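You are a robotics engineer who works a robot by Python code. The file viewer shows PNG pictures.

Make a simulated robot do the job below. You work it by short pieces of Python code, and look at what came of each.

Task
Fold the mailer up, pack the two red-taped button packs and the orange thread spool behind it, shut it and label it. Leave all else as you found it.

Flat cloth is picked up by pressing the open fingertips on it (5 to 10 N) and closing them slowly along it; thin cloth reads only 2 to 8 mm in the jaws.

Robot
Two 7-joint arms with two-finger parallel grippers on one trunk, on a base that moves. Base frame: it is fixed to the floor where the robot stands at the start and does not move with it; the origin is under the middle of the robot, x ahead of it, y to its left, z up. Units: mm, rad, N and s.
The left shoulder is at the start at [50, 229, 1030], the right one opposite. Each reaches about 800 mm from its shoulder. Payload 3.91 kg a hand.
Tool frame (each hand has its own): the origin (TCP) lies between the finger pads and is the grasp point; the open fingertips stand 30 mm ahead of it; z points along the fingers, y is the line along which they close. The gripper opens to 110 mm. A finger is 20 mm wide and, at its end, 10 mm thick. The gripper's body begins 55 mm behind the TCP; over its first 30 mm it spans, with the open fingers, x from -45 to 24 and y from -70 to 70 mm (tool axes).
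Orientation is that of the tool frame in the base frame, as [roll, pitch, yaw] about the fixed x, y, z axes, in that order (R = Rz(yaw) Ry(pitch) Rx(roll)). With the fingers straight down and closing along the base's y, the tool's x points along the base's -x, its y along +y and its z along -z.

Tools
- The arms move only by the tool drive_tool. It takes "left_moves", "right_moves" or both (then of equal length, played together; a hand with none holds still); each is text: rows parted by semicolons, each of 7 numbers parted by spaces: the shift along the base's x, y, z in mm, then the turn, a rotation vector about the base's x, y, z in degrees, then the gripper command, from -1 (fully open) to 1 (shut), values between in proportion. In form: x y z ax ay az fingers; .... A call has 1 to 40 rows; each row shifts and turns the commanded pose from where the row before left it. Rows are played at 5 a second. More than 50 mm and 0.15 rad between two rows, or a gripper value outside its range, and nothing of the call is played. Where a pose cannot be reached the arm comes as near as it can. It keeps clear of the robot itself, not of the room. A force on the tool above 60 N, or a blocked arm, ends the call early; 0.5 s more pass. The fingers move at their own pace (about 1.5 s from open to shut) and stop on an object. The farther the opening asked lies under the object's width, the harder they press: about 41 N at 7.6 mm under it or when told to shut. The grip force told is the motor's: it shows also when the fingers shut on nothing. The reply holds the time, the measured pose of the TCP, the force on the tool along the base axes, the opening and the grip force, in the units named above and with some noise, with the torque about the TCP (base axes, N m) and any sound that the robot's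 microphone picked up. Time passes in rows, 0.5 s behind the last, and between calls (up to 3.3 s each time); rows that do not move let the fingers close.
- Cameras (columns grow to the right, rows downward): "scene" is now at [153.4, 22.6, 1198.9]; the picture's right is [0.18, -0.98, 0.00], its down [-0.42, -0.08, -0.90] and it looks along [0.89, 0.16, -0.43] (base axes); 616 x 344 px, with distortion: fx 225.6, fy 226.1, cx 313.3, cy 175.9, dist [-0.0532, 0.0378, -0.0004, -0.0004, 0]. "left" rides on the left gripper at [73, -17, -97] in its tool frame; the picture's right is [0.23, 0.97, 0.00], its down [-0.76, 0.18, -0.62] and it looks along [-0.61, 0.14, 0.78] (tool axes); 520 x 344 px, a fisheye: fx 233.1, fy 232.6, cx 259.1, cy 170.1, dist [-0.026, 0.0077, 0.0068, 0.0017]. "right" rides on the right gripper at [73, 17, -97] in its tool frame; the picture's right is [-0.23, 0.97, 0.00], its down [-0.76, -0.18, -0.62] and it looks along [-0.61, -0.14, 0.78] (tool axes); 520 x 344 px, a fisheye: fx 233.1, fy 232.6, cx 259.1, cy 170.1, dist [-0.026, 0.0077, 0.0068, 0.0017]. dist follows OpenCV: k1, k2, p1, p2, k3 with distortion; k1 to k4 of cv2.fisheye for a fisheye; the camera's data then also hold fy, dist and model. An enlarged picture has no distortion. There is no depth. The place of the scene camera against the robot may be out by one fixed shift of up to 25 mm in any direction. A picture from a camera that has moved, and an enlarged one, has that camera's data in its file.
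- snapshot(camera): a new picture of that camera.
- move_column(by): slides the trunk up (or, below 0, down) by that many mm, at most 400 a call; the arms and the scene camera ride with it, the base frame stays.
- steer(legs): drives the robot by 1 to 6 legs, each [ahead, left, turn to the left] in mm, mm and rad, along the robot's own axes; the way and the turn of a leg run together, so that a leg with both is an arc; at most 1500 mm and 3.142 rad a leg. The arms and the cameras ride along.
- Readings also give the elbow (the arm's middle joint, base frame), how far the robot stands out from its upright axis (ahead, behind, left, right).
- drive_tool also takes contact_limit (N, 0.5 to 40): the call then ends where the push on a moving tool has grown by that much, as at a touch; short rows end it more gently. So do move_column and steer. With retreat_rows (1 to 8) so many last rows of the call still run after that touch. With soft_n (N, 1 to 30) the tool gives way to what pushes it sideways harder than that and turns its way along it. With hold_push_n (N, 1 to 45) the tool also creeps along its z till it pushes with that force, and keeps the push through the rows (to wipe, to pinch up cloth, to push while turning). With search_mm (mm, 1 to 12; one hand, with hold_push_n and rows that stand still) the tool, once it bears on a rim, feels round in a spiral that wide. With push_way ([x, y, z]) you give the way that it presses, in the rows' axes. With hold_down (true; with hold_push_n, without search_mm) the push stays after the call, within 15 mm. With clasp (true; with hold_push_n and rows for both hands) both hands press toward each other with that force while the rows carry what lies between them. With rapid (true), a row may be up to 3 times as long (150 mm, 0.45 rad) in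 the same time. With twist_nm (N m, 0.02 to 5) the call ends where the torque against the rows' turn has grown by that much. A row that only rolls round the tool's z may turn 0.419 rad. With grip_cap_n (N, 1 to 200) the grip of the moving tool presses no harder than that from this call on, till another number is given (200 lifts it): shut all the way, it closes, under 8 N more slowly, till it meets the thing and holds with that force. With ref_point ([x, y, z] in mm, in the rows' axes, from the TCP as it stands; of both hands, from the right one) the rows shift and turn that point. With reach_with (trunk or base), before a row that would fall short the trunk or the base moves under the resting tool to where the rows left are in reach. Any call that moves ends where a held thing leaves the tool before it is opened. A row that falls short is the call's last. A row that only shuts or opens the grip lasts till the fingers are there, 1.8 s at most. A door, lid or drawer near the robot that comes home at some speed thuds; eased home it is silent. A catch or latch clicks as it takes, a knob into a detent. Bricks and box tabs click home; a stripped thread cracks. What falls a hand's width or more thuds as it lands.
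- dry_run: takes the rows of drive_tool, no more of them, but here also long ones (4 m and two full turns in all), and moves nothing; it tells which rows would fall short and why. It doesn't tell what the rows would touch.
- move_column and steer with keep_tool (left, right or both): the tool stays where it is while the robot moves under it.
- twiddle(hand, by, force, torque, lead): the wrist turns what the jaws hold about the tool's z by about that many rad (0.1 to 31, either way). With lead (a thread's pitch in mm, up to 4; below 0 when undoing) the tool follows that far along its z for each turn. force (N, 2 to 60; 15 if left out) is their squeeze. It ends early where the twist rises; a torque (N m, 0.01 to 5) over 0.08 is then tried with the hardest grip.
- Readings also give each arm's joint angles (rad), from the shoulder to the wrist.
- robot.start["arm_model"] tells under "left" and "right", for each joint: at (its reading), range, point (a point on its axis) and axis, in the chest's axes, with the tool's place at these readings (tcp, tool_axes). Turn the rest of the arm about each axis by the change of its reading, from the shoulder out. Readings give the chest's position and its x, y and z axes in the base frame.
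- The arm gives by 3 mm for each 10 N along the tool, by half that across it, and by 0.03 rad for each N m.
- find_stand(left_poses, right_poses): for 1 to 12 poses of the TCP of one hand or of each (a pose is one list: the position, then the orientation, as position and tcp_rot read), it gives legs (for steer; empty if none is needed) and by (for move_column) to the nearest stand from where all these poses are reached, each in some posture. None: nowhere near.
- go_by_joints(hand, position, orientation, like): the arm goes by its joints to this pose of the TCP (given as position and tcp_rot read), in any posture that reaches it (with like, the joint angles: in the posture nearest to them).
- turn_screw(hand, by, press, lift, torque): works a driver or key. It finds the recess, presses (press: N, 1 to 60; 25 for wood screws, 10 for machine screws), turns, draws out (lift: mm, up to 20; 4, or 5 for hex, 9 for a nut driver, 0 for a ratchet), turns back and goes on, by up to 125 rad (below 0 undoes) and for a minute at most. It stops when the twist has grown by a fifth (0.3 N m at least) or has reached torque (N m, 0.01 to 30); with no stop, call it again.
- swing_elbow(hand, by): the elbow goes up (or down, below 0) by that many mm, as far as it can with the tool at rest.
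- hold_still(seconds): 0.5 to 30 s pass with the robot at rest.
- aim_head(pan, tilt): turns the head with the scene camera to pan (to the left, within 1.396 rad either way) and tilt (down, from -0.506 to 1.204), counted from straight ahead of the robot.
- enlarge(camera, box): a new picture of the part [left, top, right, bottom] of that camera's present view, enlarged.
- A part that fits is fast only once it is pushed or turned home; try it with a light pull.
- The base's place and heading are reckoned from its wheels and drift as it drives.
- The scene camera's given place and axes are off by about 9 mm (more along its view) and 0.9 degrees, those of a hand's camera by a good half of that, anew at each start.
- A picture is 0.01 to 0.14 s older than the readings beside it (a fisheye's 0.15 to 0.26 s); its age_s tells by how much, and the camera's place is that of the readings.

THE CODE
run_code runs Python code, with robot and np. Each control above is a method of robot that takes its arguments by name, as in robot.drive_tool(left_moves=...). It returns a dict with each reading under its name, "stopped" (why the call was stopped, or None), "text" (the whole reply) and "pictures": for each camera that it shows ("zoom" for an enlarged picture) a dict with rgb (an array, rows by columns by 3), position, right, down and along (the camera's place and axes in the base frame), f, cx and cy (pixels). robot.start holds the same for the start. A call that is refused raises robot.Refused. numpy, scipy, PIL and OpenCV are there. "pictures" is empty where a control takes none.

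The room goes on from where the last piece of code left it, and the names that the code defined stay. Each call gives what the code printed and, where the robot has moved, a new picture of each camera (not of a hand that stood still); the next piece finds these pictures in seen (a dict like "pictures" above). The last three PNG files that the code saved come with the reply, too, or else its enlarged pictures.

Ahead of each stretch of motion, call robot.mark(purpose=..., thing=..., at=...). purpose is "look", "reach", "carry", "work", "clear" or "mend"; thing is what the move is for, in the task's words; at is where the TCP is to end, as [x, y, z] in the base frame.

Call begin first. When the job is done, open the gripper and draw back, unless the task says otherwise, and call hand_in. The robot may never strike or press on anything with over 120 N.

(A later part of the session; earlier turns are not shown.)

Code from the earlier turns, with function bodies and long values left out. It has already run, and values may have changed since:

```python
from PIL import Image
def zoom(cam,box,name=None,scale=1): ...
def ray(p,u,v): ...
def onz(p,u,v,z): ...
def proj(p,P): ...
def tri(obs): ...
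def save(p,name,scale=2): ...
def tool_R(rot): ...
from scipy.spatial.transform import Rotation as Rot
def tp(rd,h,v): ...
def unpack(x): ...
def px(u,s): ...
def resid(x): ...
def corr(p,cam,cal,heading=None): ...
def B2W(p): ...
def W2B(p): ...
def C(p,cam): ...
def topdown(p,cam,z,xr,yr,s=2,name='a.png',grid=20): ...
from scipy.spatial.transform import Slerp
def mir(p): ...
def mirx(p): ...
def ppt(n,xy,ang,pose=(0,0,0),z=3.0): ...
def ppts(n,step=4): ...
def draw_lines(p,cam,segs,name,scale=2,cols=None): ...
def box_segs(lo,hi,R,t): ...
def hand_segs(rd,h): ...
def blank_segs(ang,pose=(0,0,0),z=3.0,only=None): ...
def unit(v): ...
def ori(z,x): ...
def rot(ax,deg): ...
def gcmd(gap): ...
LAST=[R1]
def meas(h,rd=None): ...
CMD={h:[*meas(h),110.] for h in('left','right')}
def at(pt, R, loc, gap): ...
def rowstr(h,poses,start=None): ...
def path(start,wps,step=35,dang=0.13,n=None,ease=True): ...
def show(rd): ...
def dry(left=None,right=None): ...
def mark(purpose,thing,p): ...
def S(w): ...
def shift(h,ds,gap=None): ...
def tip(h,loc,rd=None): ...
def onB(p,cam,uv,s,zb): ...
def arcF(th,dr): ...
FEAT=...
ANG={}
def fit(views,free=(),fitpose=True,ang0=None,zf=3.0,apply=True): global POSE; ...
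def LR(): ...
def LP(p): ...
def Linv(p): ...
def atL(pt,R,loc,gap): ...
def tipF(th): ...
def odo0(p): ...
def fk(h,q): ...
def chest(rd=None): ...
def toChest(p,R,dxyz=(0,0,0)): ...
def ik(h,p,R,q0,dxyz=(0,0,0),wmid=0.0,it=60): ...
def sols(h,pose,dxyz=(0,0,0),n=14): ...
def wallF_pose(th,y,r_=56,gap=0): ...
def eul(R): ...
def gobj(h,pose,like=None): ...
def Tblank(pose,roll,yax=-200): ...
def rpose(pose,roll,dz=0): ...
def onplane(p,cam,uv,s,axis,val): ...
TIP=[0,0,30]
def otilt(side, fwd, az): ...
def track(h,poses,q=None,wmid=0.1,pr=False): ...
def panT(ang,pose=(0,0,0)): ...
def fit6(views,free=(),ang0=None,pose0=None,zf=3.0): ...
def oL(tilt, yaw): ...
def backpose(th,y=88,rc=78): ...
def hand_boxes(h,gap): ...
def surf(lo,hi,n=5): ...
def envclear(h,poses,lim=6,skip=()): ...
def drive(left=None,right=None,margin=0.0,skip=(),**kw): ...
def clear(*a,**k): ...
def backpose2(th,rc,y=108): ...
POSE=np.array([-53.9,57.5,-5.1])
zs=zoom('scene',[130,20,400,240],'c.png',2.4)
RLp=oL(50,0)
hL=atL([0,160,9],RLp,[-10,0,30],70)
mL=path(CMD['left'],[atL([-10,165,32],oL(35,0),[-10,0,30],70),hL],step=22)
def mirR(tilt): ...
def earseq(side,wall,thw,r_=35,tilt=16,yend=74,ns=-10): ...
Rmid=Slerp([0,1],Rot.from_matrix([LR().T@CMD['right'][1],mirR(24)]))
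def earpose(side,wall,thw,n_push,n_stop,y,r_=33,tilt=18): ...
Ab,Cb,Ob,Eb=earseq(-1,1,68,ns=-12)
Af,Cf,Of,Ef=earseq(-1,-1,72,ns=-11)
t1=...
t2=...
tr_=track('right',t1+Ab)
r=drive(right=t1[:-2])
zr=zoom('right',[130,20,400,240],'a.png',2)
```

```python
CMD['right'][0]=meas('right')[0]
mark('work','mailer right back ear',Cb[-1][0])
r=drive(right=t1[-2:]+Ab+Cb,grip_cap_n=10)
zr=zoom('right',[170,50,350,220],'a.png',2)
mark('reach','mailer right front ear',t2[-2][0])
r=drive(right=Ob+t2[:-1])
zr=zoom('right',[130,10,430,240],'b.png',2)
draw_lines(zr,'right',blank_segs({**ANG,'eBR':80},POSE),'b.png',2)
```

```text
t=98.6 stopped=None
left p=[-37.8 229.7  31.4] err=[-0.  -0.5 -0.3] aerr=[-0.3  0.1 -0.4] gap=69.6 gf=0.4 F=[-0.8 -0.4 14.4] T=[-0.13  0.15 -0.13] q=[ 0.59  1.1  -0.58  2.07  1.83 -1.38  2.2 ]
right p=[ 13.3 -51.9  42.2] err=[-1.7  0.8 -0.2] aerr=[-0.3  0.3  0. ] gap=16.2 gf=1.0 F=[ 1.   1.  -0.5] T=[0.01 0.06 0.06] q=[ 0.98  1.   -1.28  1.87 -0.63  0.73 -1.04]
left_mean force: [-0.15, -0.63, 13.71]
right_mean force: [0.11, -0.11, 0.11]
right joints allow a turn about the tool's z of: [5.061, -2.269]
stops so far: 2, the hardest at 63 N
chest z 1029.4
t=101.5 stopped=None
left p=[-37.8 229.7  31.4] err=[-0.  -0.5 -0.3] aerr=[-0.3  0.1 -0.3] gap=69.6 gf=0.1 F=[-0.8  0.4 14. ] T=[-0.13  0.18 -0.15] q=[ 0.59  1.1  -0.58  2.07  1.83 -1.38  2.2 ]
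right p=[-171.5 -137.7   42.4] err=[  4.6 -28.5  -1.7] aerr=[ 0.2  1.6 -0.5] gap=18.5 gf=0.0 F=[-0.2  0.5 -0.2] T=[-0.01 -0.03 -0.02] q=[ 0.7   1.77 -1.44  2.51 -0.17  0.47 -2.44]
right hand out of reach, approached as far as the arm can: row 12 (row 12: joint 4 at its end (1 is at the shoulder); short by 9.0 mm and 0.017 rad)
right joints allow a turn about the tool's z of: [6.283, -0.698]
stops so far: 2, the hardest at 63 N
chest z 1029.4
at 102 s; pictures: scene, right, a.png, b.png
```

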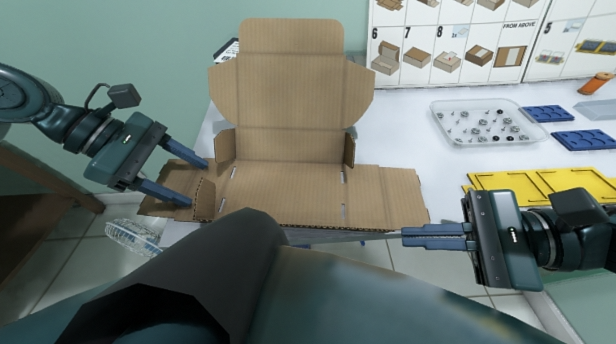

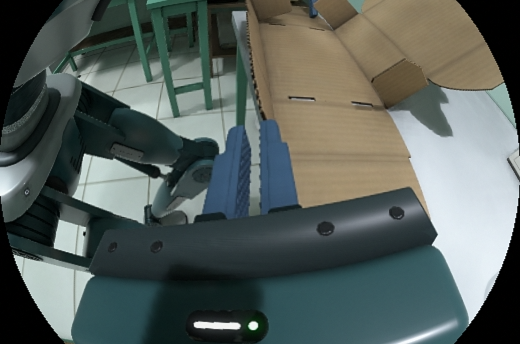

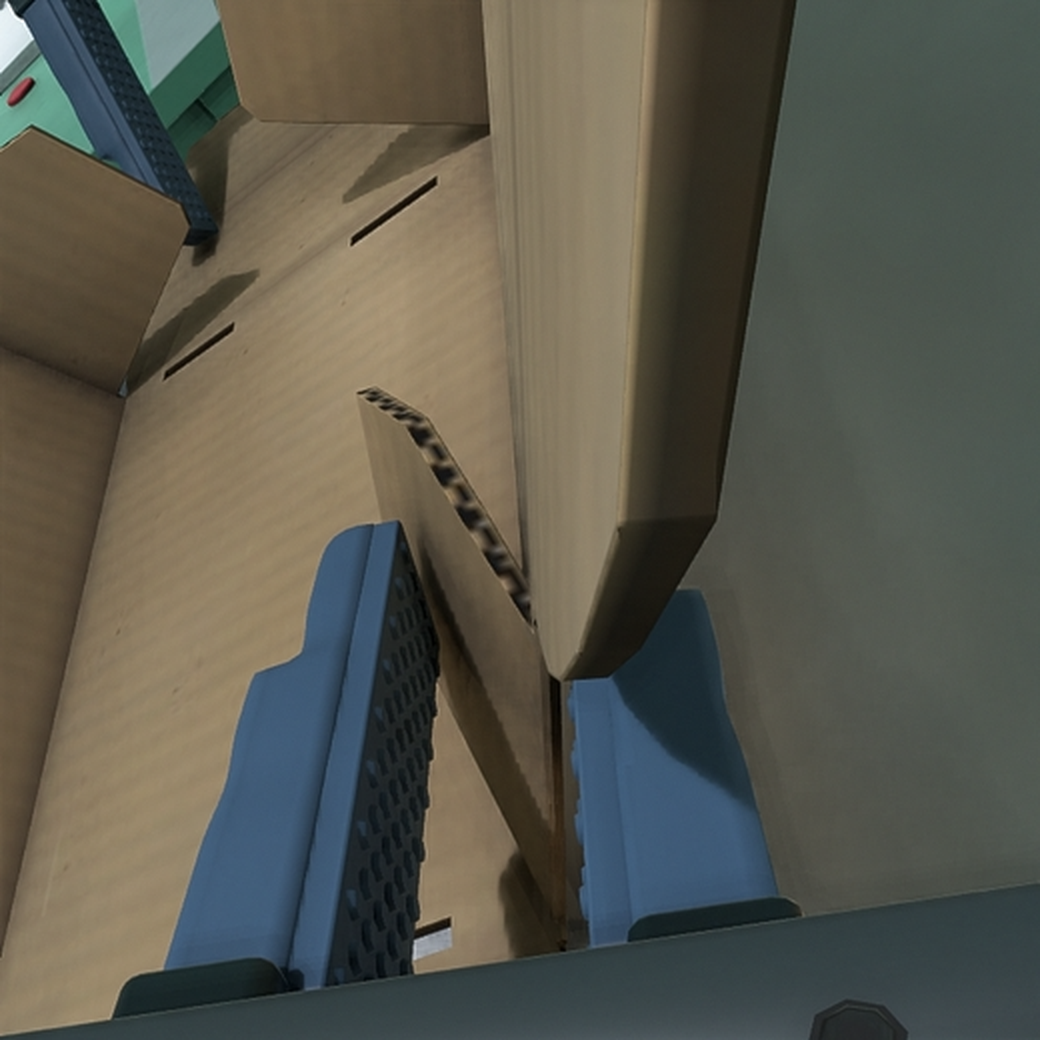

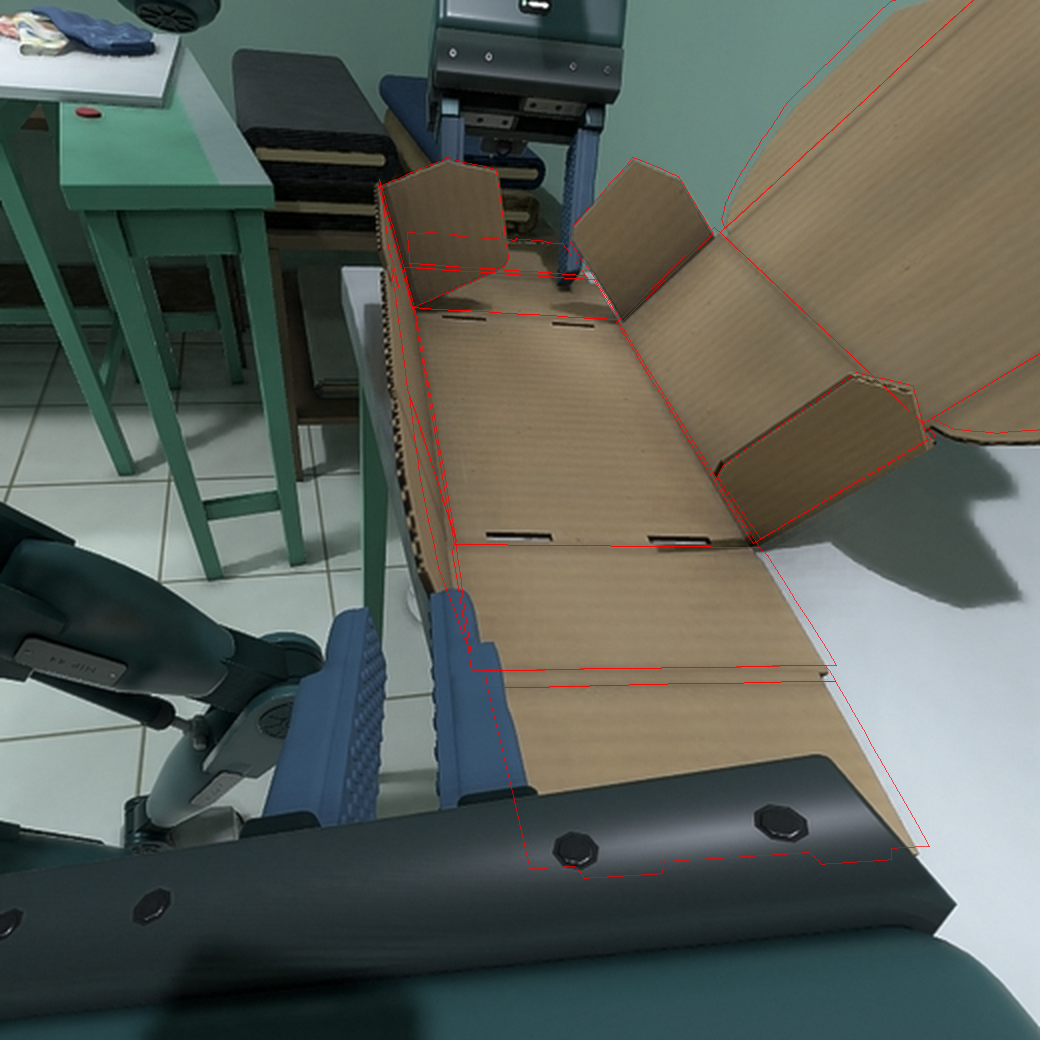

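```python
ANG.update(eBR=80.)
mark('reach','mailer right front ear',meas('right')[0])
r=robot.steer(legs=[[-50,0,0]],keep_tool='both'); LAST[0]=r; show(r); print(W2B([*r['robot x, y, heading'][:2],800]))
CMD['right'][:2]=meas('right')
zs=zoom('scene',[130,10,450,230],'c.png',2.5)
draw_lines(zs,'scene',blank_segs(ANG,POSE),'c.png',2.5)
```

```text
t=103.9 stopped=None
left p=[-35.2 231.   31.7] err=[2.5 0.8 0. ] aerr=[-0.3  0.1 -0.2] gap=70.1 gf=0.0 F=[-2.   1.2 14.4] T=[-0.11  0.19 -0.11] q=[ 0.71  0.96 -0.63  1.87  1.78 -1.47  2.15]
right p=[-170.6 -137.6   41.2] err=[  5.5 -28.3  -2.9] aerr=[ 0.2  1.4 -0.2] gap=0.0 gf=31.4 F=[-0.   0.2  0.5] T=[-0.01  0.04 -0.06] q=[ 0.71  1.64 -1.3   2.39 -0.29  0.49 -2.2 ]
stops so far: 2, the hardest at 63 N
chest z 1029.2
[-449.69736482   33.31556151    0.        ]
at 104 s; pictures: scene, c.png
```

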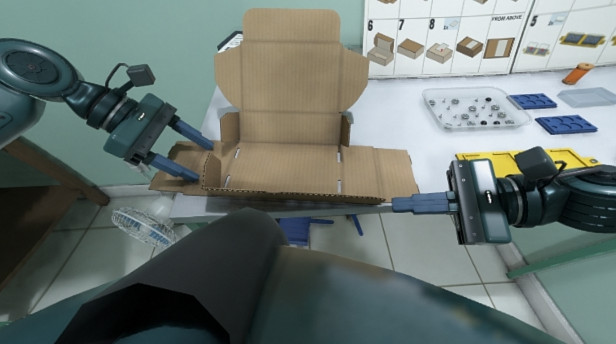

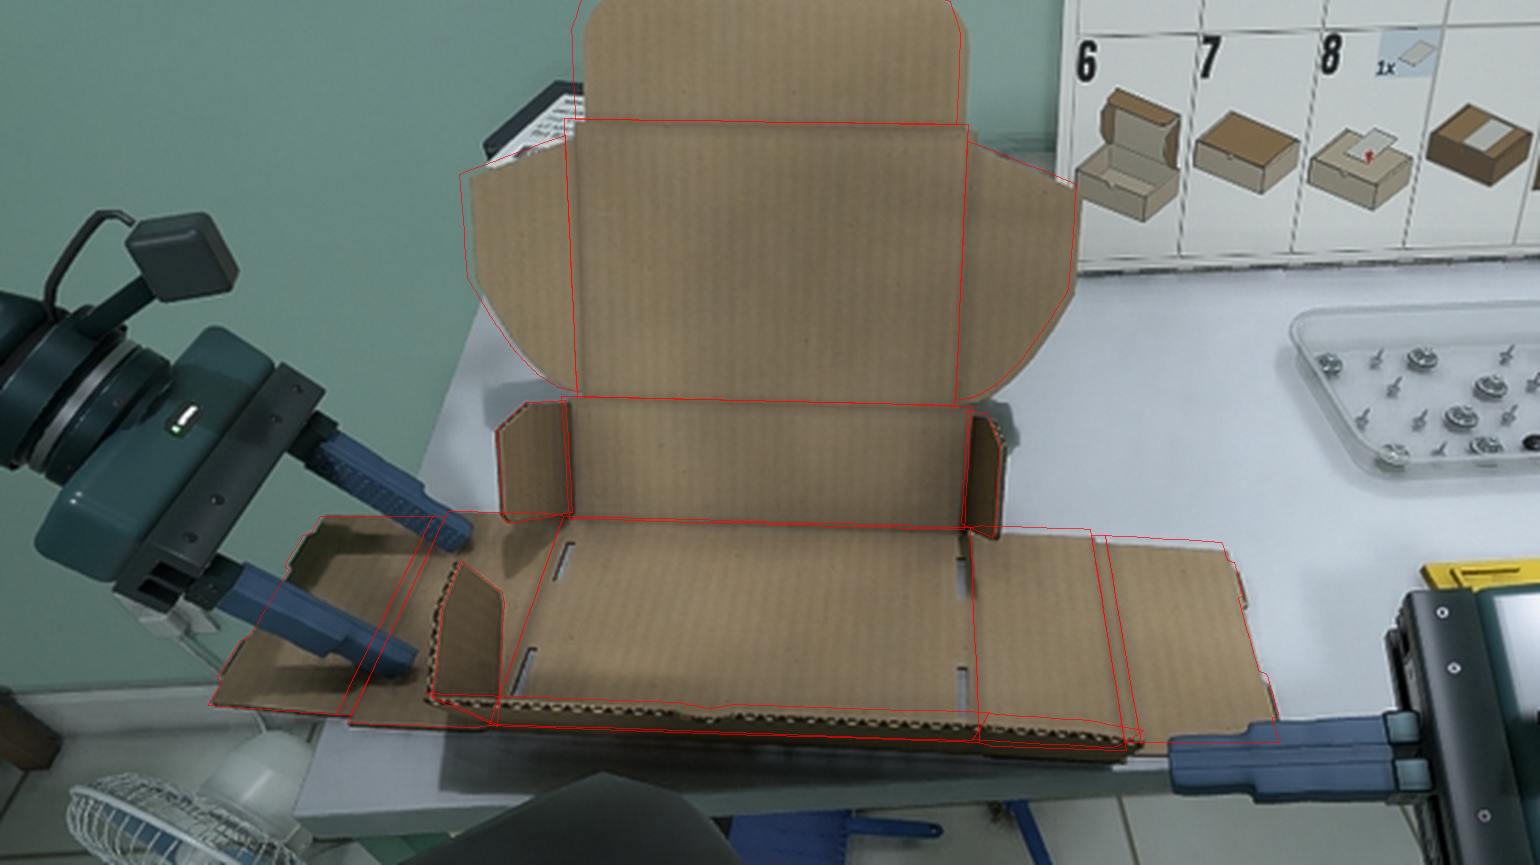

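```python
a,po=fit([(zs,'scene',2.5,dict(lidL=(574,121),lidR=(977,130),dL2=(470,176),dR2=(1083,190),iLb=(322,517),iLf=(212,704),oLf=(348,723),sLB=(564,561),sLF=(523,672),sRB=(961,578),sRF=(962,692),iRb=(1223,548),oRb=(1092,535),eFR1=(1142,744),fwL=(429,699),eFL1=(459,564),eBL1=(497,431),eBR1=(1006,443)))],free=['F','B','lid','eBL','eFL','eBR'],zf=2.0)
Af,Cf,Of,Ef=earseq(-1,-1,72,ns=-11)
t2=path(CMD['right'],[Ef(-26,-26,174),Ef(-24,-24,150)],step=18,ease=False)+[Ef(-10,-13,147)]
print('t2',len(t2),clear('right',t2[:-1],ANG,POSE),envclear('right',t2+Af+Cf+Of,lim=6))
dry(right=t2+Af+Cf+Of)
```

```text
pose [-56.38  57.38  -6.46] {'F': 67.1, 'B': 50.8, 'lid': -1.3, 'eBL': 79.8, 'eFL': 84.8, 'eBR': 79.8} res {'lidL': 0.9, 'lidR': 1.4, 'dL2': 0.7, 'dR2': 0.7, 'iLb': 1.8, 'iLf': 0.5, 'oLf': 0.4, 'sLB': 0.1, 'sLF': 0.6, 'sRB': 0.8, 'sRF': 0.8, 'iRb': 1.7, 'oRb': 0.9, 'eFR1': 0.9, 'fwL': 1.8, 'eFL1': 0.6, 'eBL1': 1.1, 'eBR1': 1.1}
t2 4 [(5.7, ('f+u', 'eFR'), 2), (6.9, ('f+', 'eFR'), 2)] []
every row is in reach
at 104 s; pictures: scene
```

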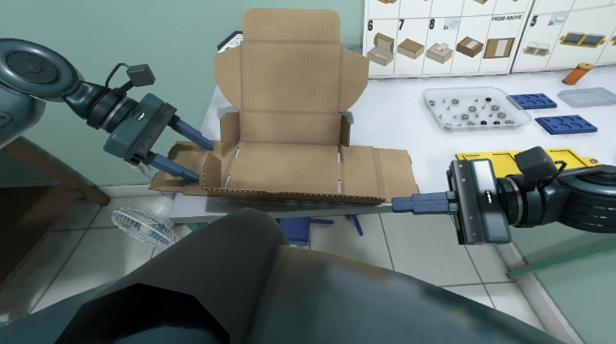

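```python
mark('work','mailer right front ear',Cf[-1][0])
r=drive(right=t2+Af+Cf,grip_cap_n=10)
mark('clear','mailer right front ear',Of[-1][0])
r=drive(right=Of)
zr=zoom('right',[130,10,430,240],'b.png',2)
draw_lines(zr,'right',blank_segs({**ANG,'eFR':82},POSE),'b.png',2)
zs=zoom('scene',[130,10,450,230],'c.png',2.5)
draw_lines(zs,'scene',blank_segs({**ANG,'eFR':82},POSE),'c.png',2.5)
```

```text
t=108.5 stopped=None
left p=[-34.9 230.6  31.7] err=[2.9 0.4 0. ] aerr=[-0.5  0.1  0.2] gap=69.8 gf=0.0 F=[-1.3 -1.4 14.5] T=[-0.19  0.24  0.08] q=[ 0.71  0.96 -0.63  1.87  1.78 -1.46  2.16]
right p=[-145.2  -37.5   44. ] err=[-0.3 -1.4  0.7] aerr=[ 0.1  0.2 -0.3] gap=17.5 gf=0.4 F=[0.2 0.5 1. ] T=[ 0.02  0.   -0.01] q=[ 0.94  1.24 -1.48  2.4  -0.97  0.18 -1.48]
left_mean force: [0.1, -1.52, 13.81]
right_mean force: [0.35, -0.18, 0.24]
right joints allow a turn about the tool's z of: [6.283, -1.745]
stops so far: 2, the hardest at 63 N
chest z 1029.2
t=110.6 stopped=None
left p=[-34.9 230.6  31.7] err=[2.9 0.4 0. ] aerr=[-0.5  0.1  0.2] gap=69.8 gf=0.1 F=[-0.8 -0.7 13.1] T=[-0.18  0.19  0.08] q=[ 0.71  0.96 -0.63  1.87  1.78 -1.47  2.16]
right p=[-150.4 -117.1   47.5] err=[ 0.2 -0.7  1.6] aerr=[0.2 0.1 0. ] gap=45.2 gf=0.1 F=[ 0.3 -0.8 -0.1] T=[ 0.03  0.02 -0.02] q=[ 0.64  1.53 -1.16  2.38 -0.45  0.42 -2.  ]
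right joints allow a turn about the tool's z of: [5.061, -1.047]
stops so far: 2, the hardest at 63 N
chest z 1029.2
at 111 s; pictures: scene, right, b.png, c.png
```

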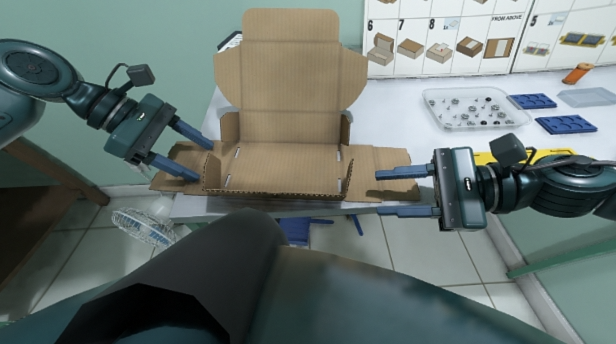

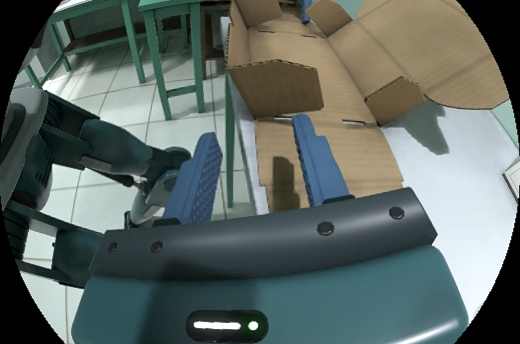

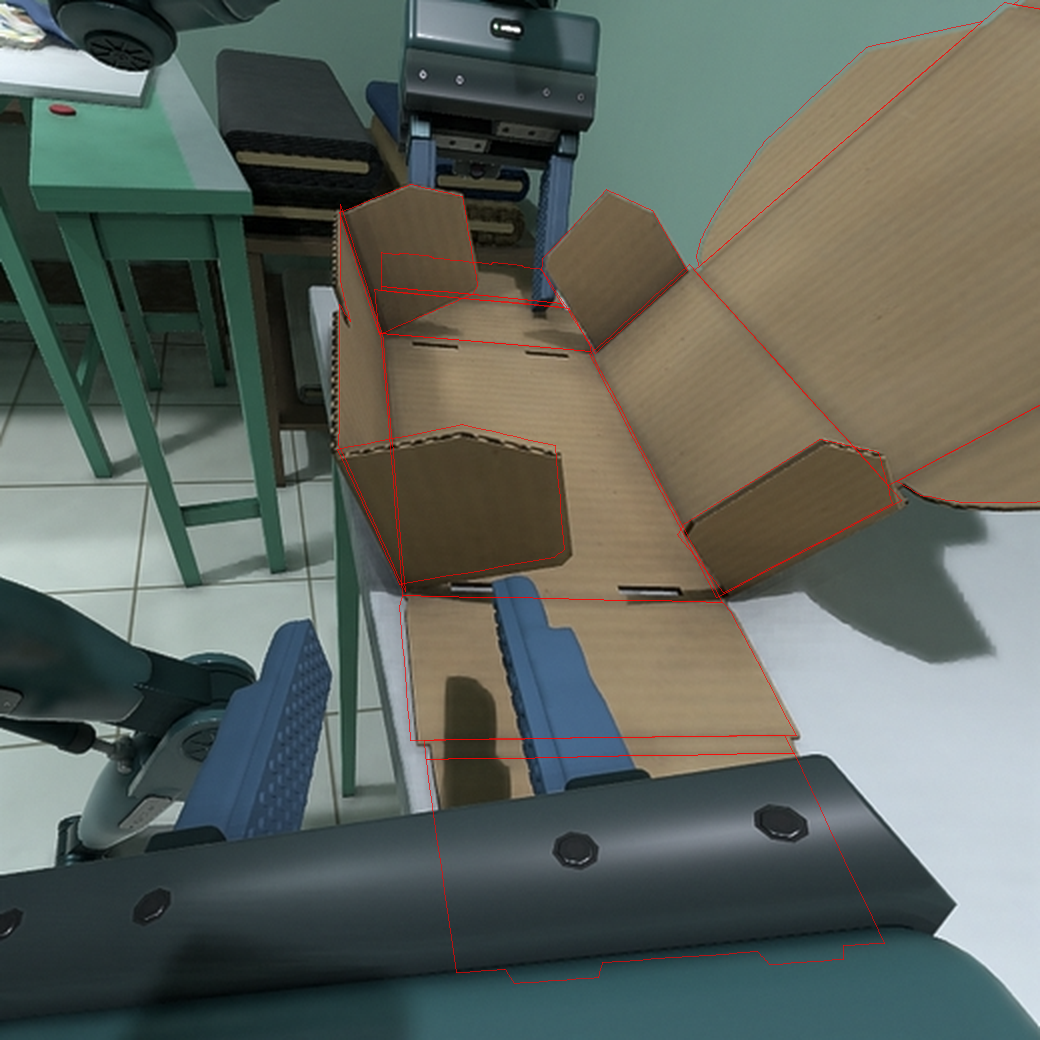

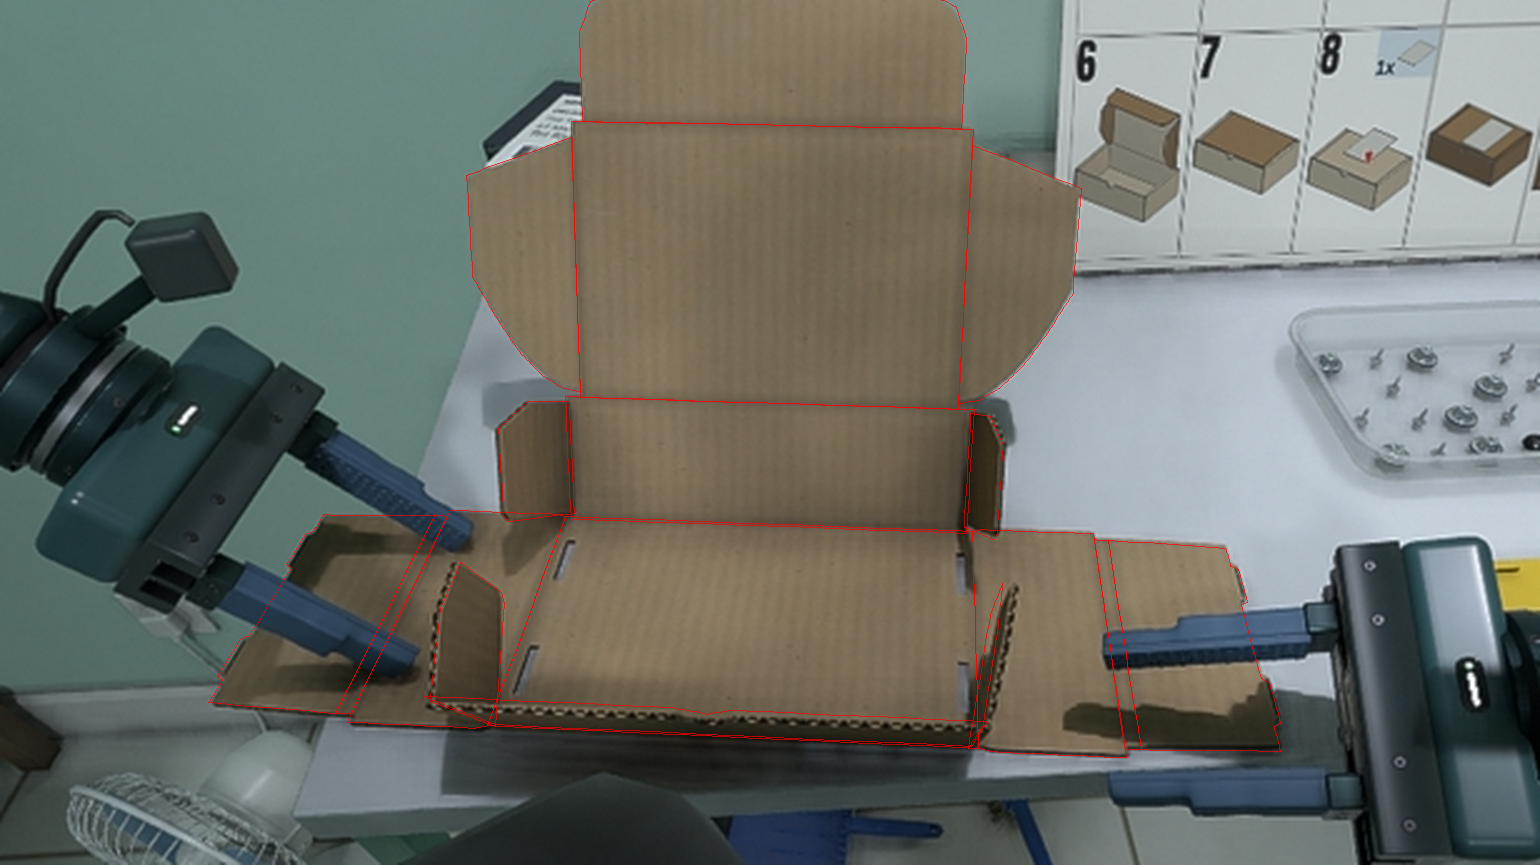

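```python
import inspect
names=['zoom','onB','draw_lines','blank_segs','fit','panT','ppt','LR','LP','Linv','at','atL','ori','rot','oL','mirR','otilt','meas','tip','shift','path','dry','drive','clear','envclear','mark','gobj','fk','ik','sols','track','show','topdown']
ANG['eFR']=79.0; ANG['F']=65.0
zs=zoom('scene',[150,100,480,300],'a.png',2)
pl=robot.snapshot(camera='left')['pictures']['left']
pr=robot.snapshot(camera='right')['pictures']['right']
Image.fromarray(pl['rgb']).resize((1040,688)).save('b.png')
Image.fromarray(pr['rgb']).resize((1040,688)).save('c.png')
print(zs['rgb'].shape)
```

```text
(346, 616, 3)
at 111 s; pictures: a.png, b.png, c.png
```

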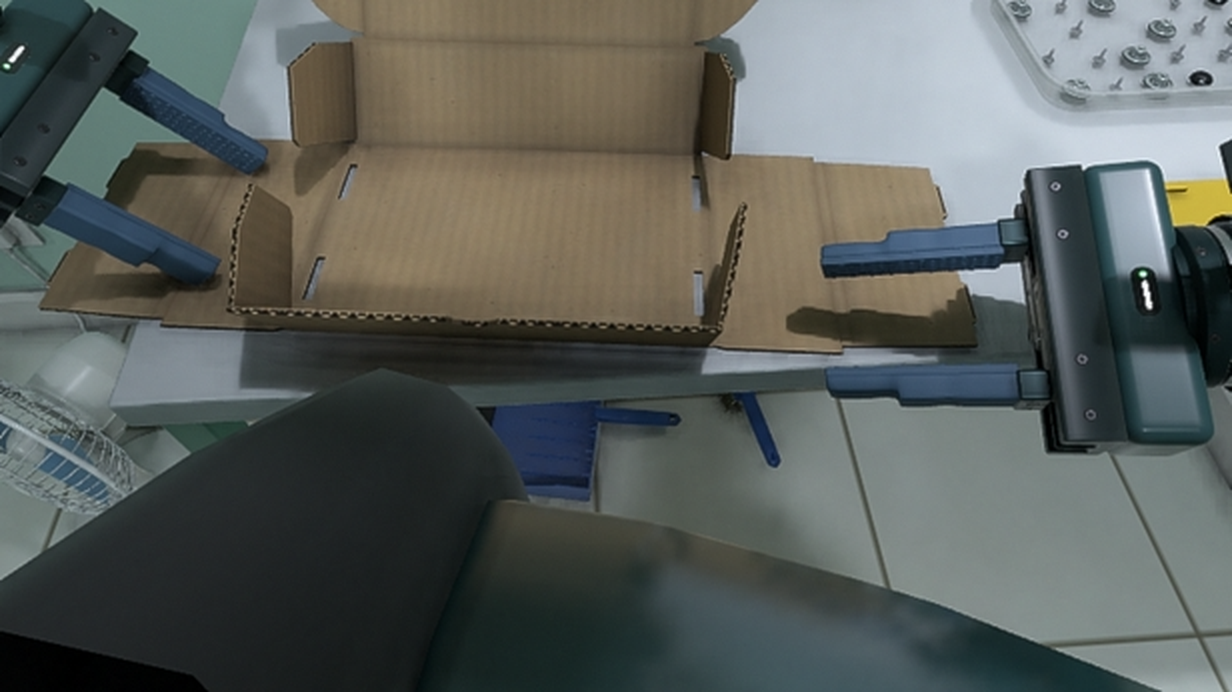

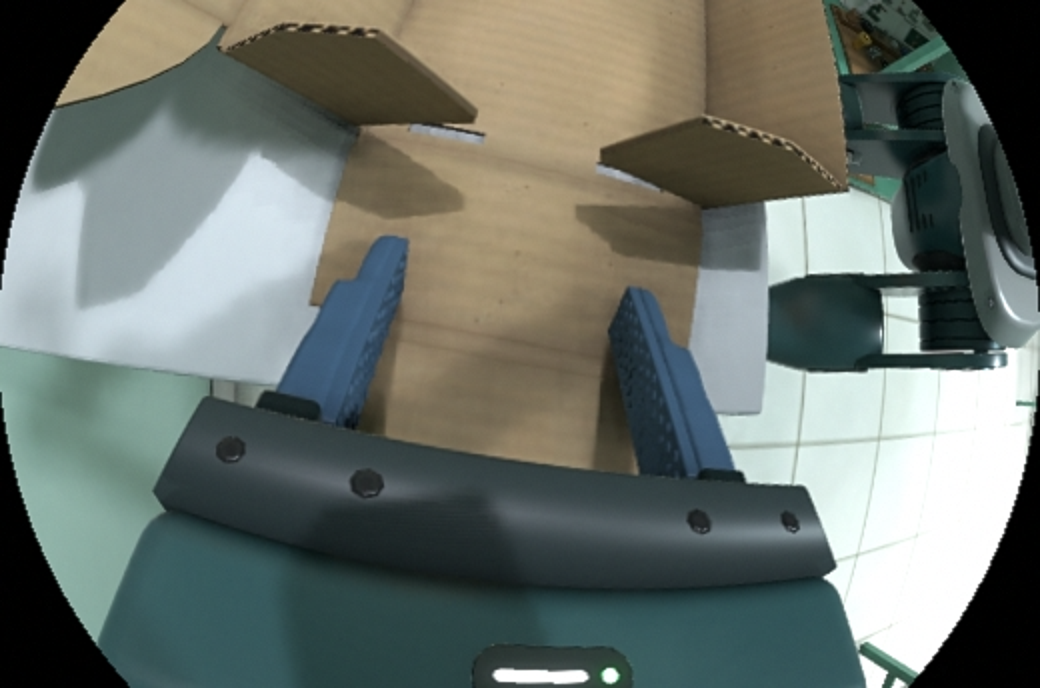

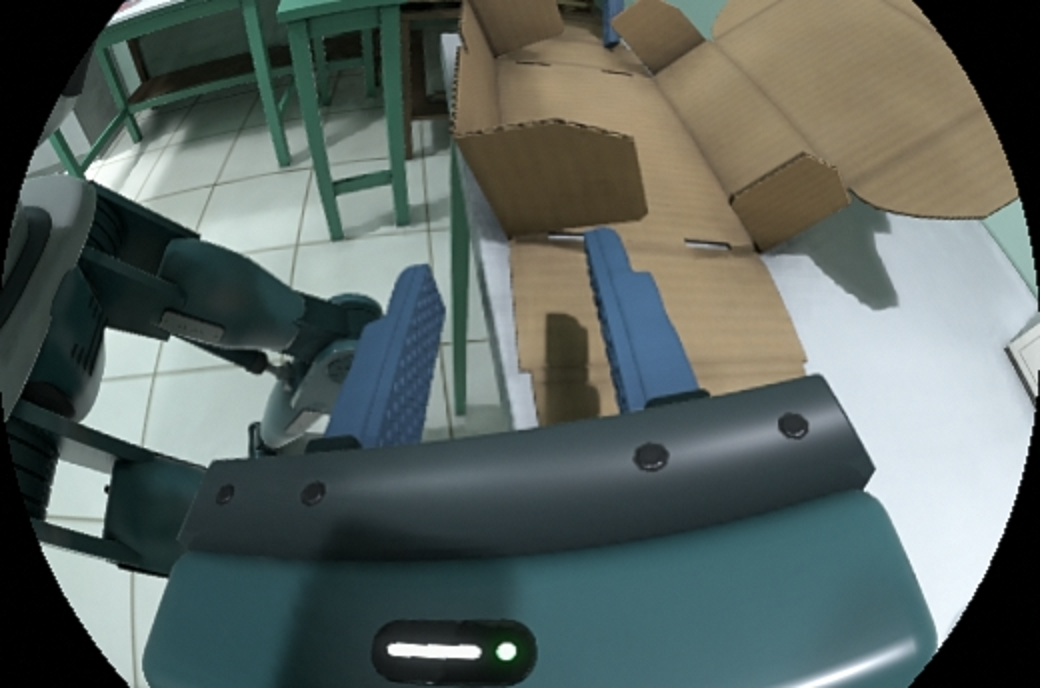

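```python
zr=zoom('right',[200,0,460,172])
zs=zoom('scene',[215,95,385,205])
segs=blank_segs(ANG,POSE)
draw_lines(zr,'right',segs,'a.png',2)
draw_lines(zs,'scene',segs,'b.png',2)
draw_lines(pl,'left',segs,'c.png',2)
print(FEAT)
```

```text
{'fwL': ('F', (-128.5, 105)), 'fwR': ('F', (-128.5, -105)), 'nL': ('F', (-128.5, 11)), 'nR': ('F', (-128.5, -11)), 'sLF': ('base', (-35, 101.4)), 'sLB': ('base', (35, 101.4)), 'sRF': ('base', (-35, -101.4)), 'sRB': ('base', (35, -101.4)), 'bwL': ('B', (128.5, 105)), 'bwR': ('B', (128.5, -105)), 'lidL': ('lid', (257, 97)), 'lidR': ('lid', (257, -97)), 'eFL1': ('eFL', (-111.5, 166)), 'eFL2': ('eFL', (-124.3, 142)), 'eFL0': ('eFL', (-70, 165)), 'eBL1': ('eBL', (111.5, 166)), 'eBL2': ('eBL', (124.3, 142)), 'eBL0': ('eBL', (70, 165)), 'iLf': ('iL', (-60.5, 237.7)), 'iLb': ('iL', (60.5, 237.7)), 'oLf': ('oL', (-67.4, 171)), 'oLb': ('oL', (67.4, 171)), 'dL1': ('dL', (185, 150)), 'dL2': ('dL', (232, 150)), 'cFL': ('base', (-66, 107)), 'cBL': ('base', (66, 107)), 'eFR1': ('eFR', (-111.5, -166)), 'eFR2': ('eFR', (-124.3, -142)), 'eFR0': ('eFR', (-70, -165)), 'eBR1': ('eBR', (111.5, -166)), 'eBR2': ('eBR', (124.3, -142)), 'eBR0': ('eBR', (70, -165)), 'iRf': ('iR', (-60.5, -237.7)), 'iRb': ('iR', (60.5, -237.7)), 'oRf': ('oR', (-67.4, -171)), 'oRb': ('oR', (67.4, -171)), 'dR1': ('dR', (185, -150)), 'dR2': ('dR', (232, -150)), 'cFR': ('base', (-66, -107)), 'cBR': ('base', (66, -107))}
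at 111 s; pictures: a.png, b.png, c.png
```

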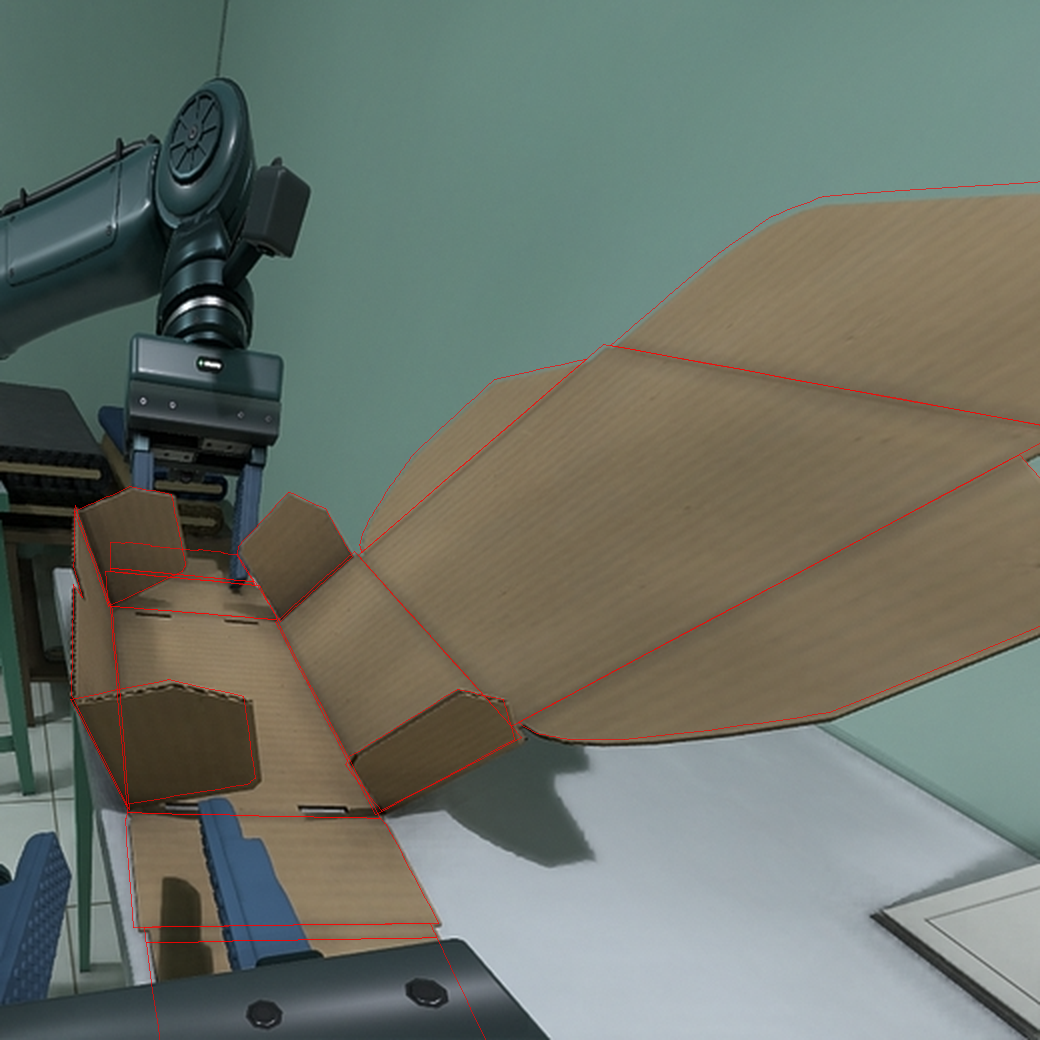

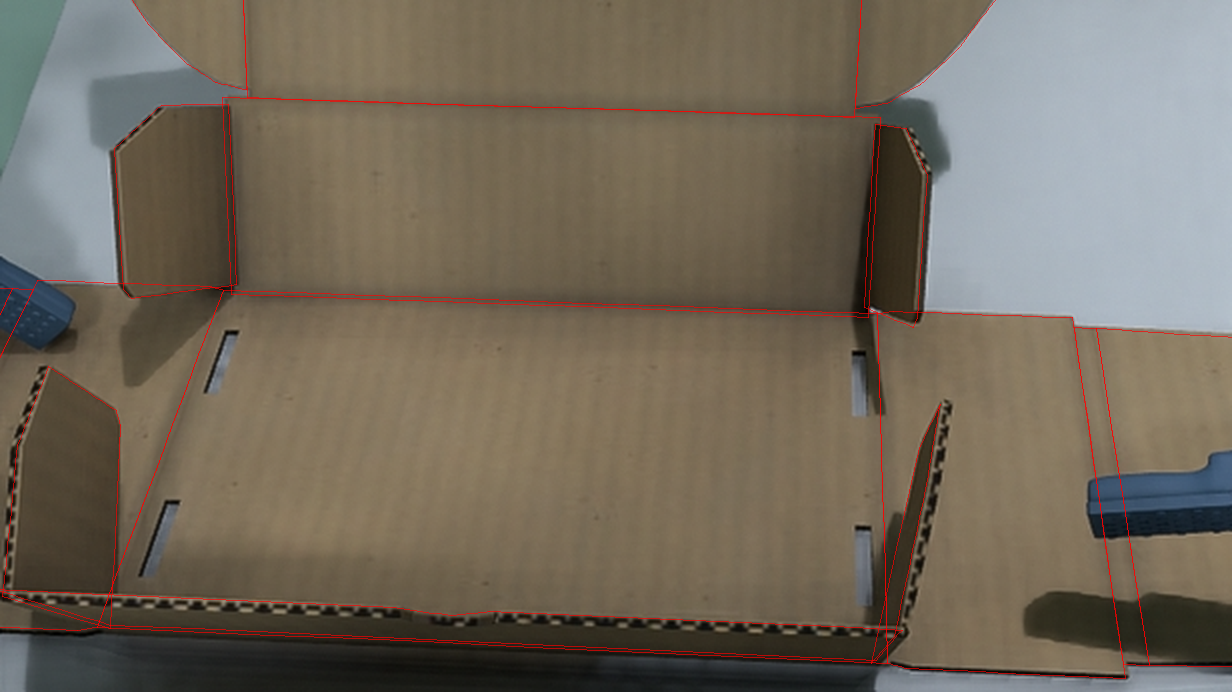

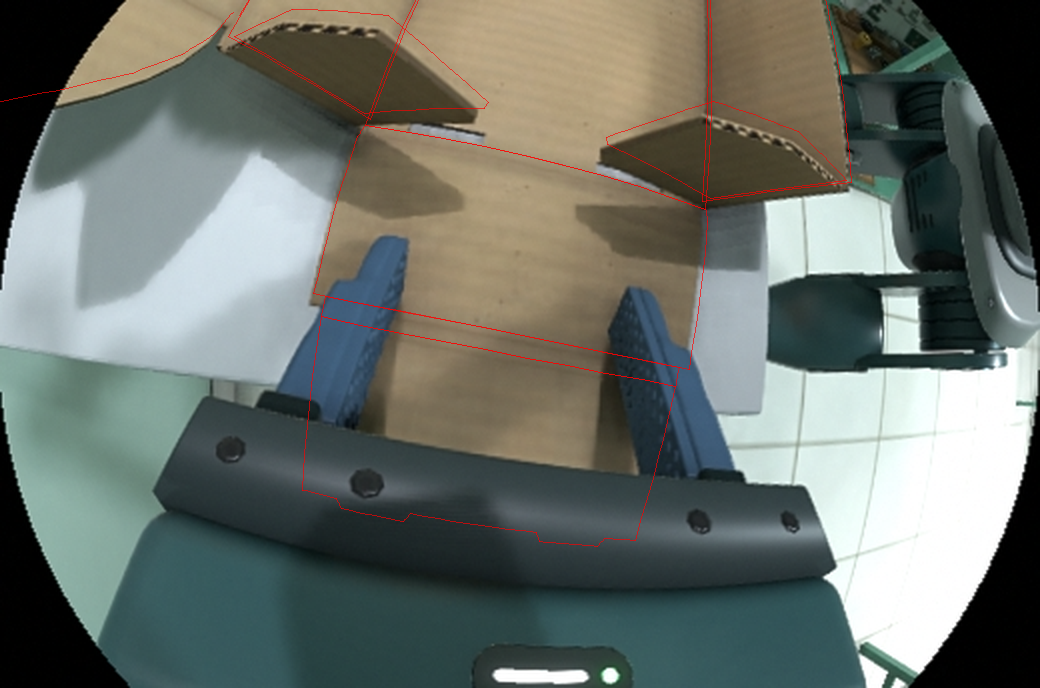

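```python
z1=zoom('scene',[355,140,440,225],'a.png',2)
z2=zoom('right',[150,100,380,240],'b.png',2)
z3=zoom('right',[228,15,278,65],'c.png',2)
```

```text
at 111 s; pictures: a.png, b.png, c.png
```

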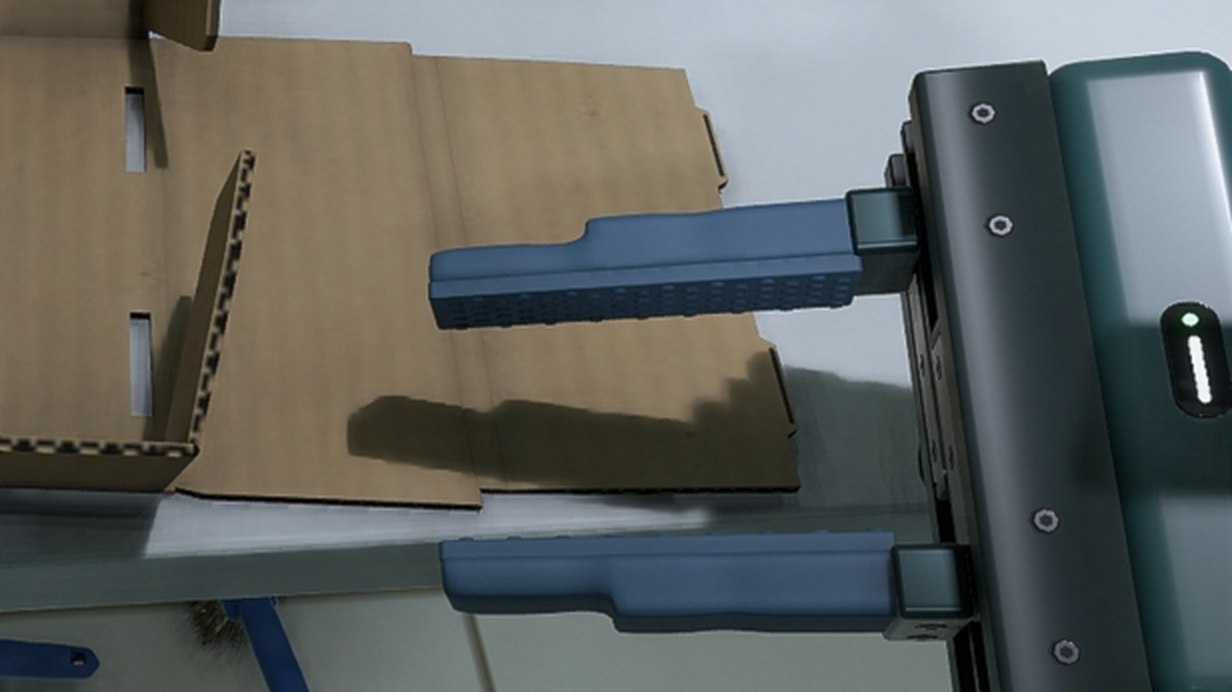

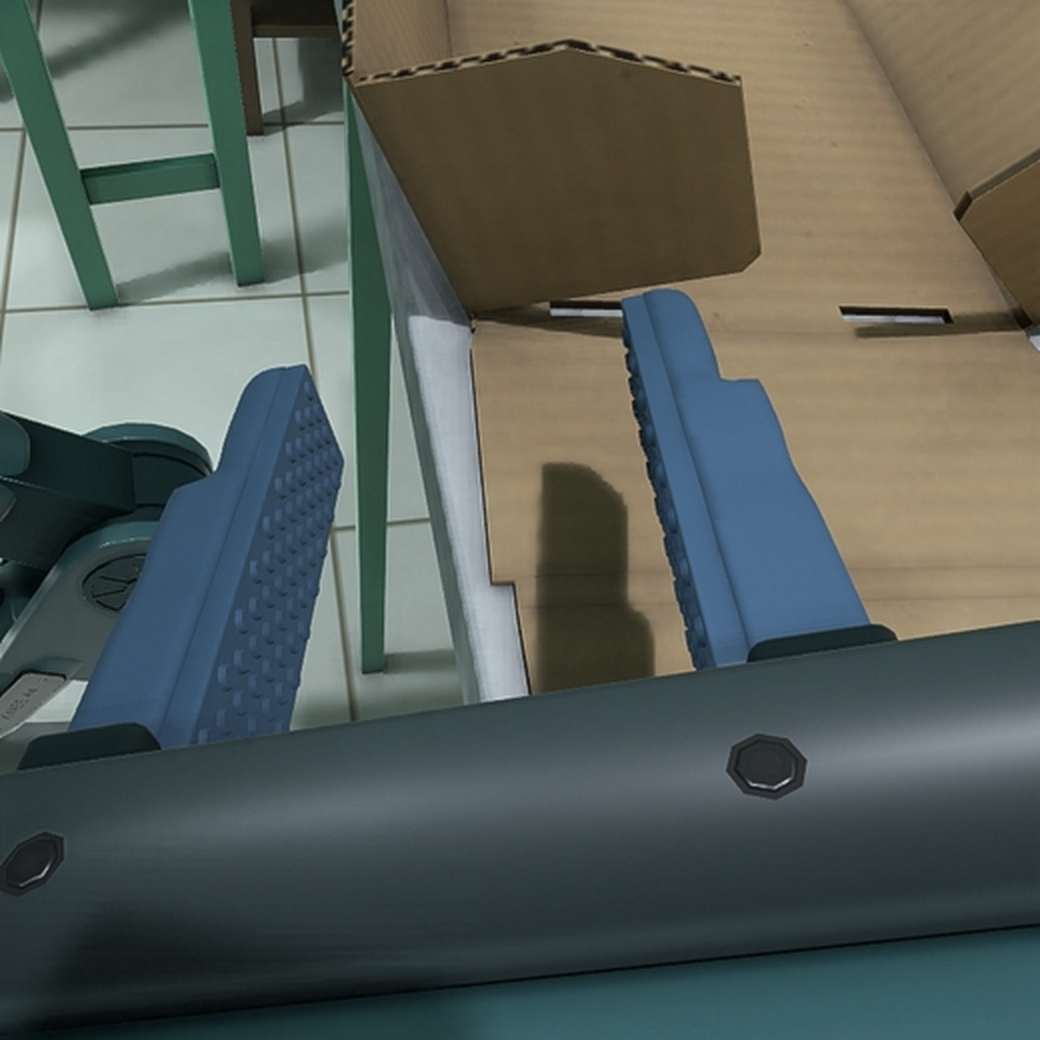

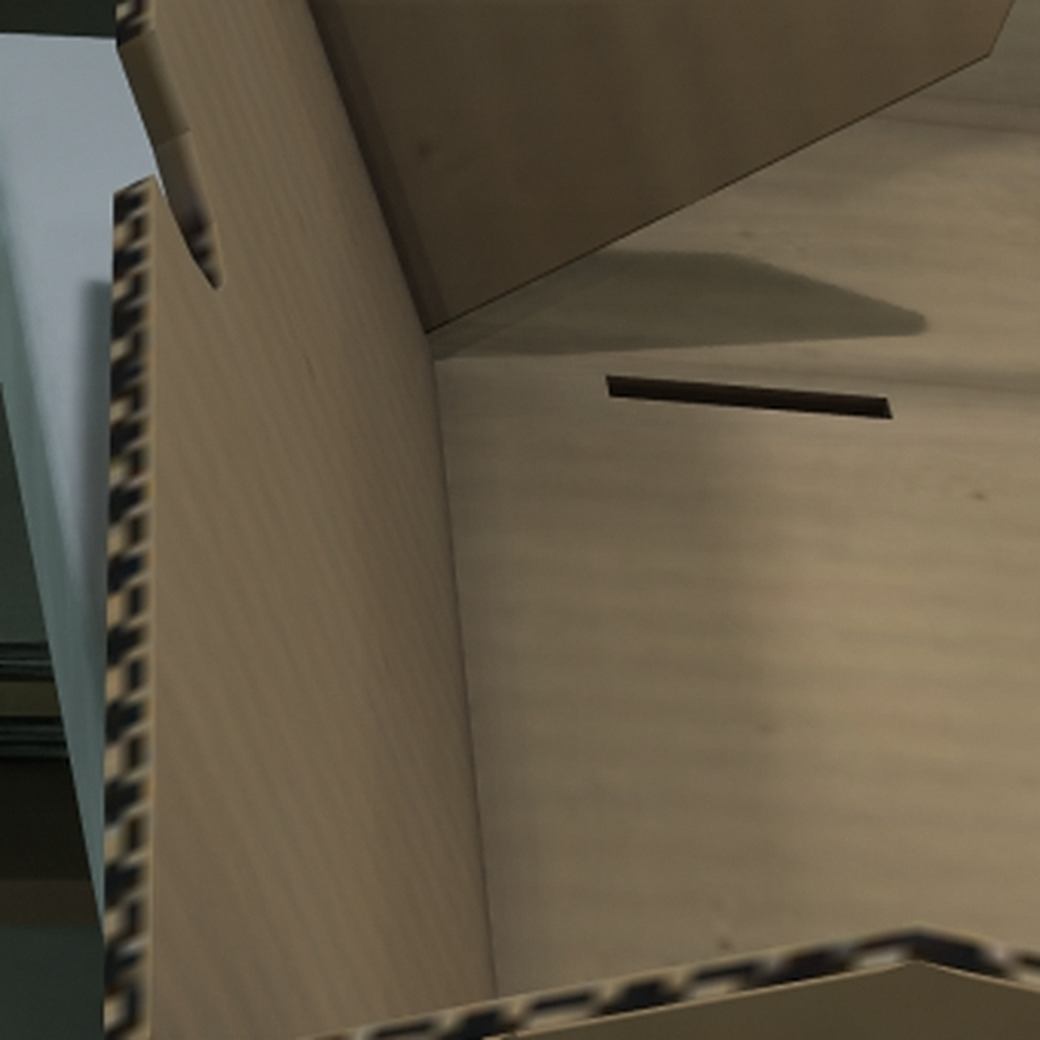

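```python
def earpt(a,u):  # |x|,z of the point u mm along the chamfer from the ear's top corner, wall at a deg
    r=58.3-u*np.sin(np.radians(27.5)); s=36.5+u*np.cos(np.radians(27.5)); a=np.radians(a)
    return 66+r*np.cos(a)-s*np.sin(a),1.5+r*np.sin(a)+s*np.cos(a)
RE=mirR(5); LE=np.array([-10,0,-8.])
def earhold(b,f,dz=0):
    if b<62.5: xb,zb=earpt(b,13)
    else: xb,zb=earpt(b,1); xb-=12
    xf,zf=earpt(f,0); xf=-(xf-7)
    return atL([(xb+xf)/2,-113,zb+dz],RE,LE,min(110,xb-xf)),(round(xb,1),round(zb,1),round(xf,1),round(zf,1))
for b,f in((51,65),(57,65),(64,65),(70,71),(76,77),(82,83),(87,88)): print(b,f,earhold(b,f)[1])
E0=earhold(51,65,4)[0]
CMD['right'][:2]=meas('right')
w1=atL([-45,-160,84],mirR(11),LE,85)
w2=atL([0,-120,86],mirR(6),LE,110)
mR=path(CMD['right'],[w1,w2,E0],step=30)
print(len(mR),clear('right',mR,ANG,POSE),envclear('right',mR))
tr=track('right',mR); print([(round(t[1],1),round(t[3],2)) for t in tr],tr[-1][0].round(2))
dry(right=mR);
```

```text
51 65 (np.float64(61.6), np.float64(72.4), np.float64(-50.6), np.float64(69.8))
57 65 (np.float64(54.2), np.float64(71.5), np.float64(-50.6), np.float64(69.8))
64 65 (np.float64(45.8), np.float64(69.9), np.float64(-50.6), np.float64(69.8))
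70 71 (np.float64(38.6), np.float64(68.6), np.float64(-43.5), np.float64(68.5))
76 77 (np.float64(31.7), np.float64(66.7), np.float64(-36.6), np.float64(66.5))
82 83 (np.float64(25.0), np.float64(64.0), np.float64(-29.9), np.float64(63.8))
87 88 (np.float64(19.7), np.float64(61.2), np.float64(-24.6), np.float64(61.0))
7 [(2.5, ('f+u', 'eBR'), 6), (5.1, ('f-u', 'eFR'), 6)] []
[(np.float64(0.0), np.float64(0.13)), (np.float64(0.0), np.float64(0.15)), (np.float64(0.0), np.float64(0.2)), (np.float64(0.0), np.float64(0.25)), (np.float64(0.0), np.float64(0.33)), (np.float64(0.0), np.float64(0.4)), (np.float64(0.0), np.float64(0.43))] [ 0.76  1.08 -1.06  2.08 -0.55  0.55 -1.47]
every row is in reach
at 111 s; pictures: scene
```

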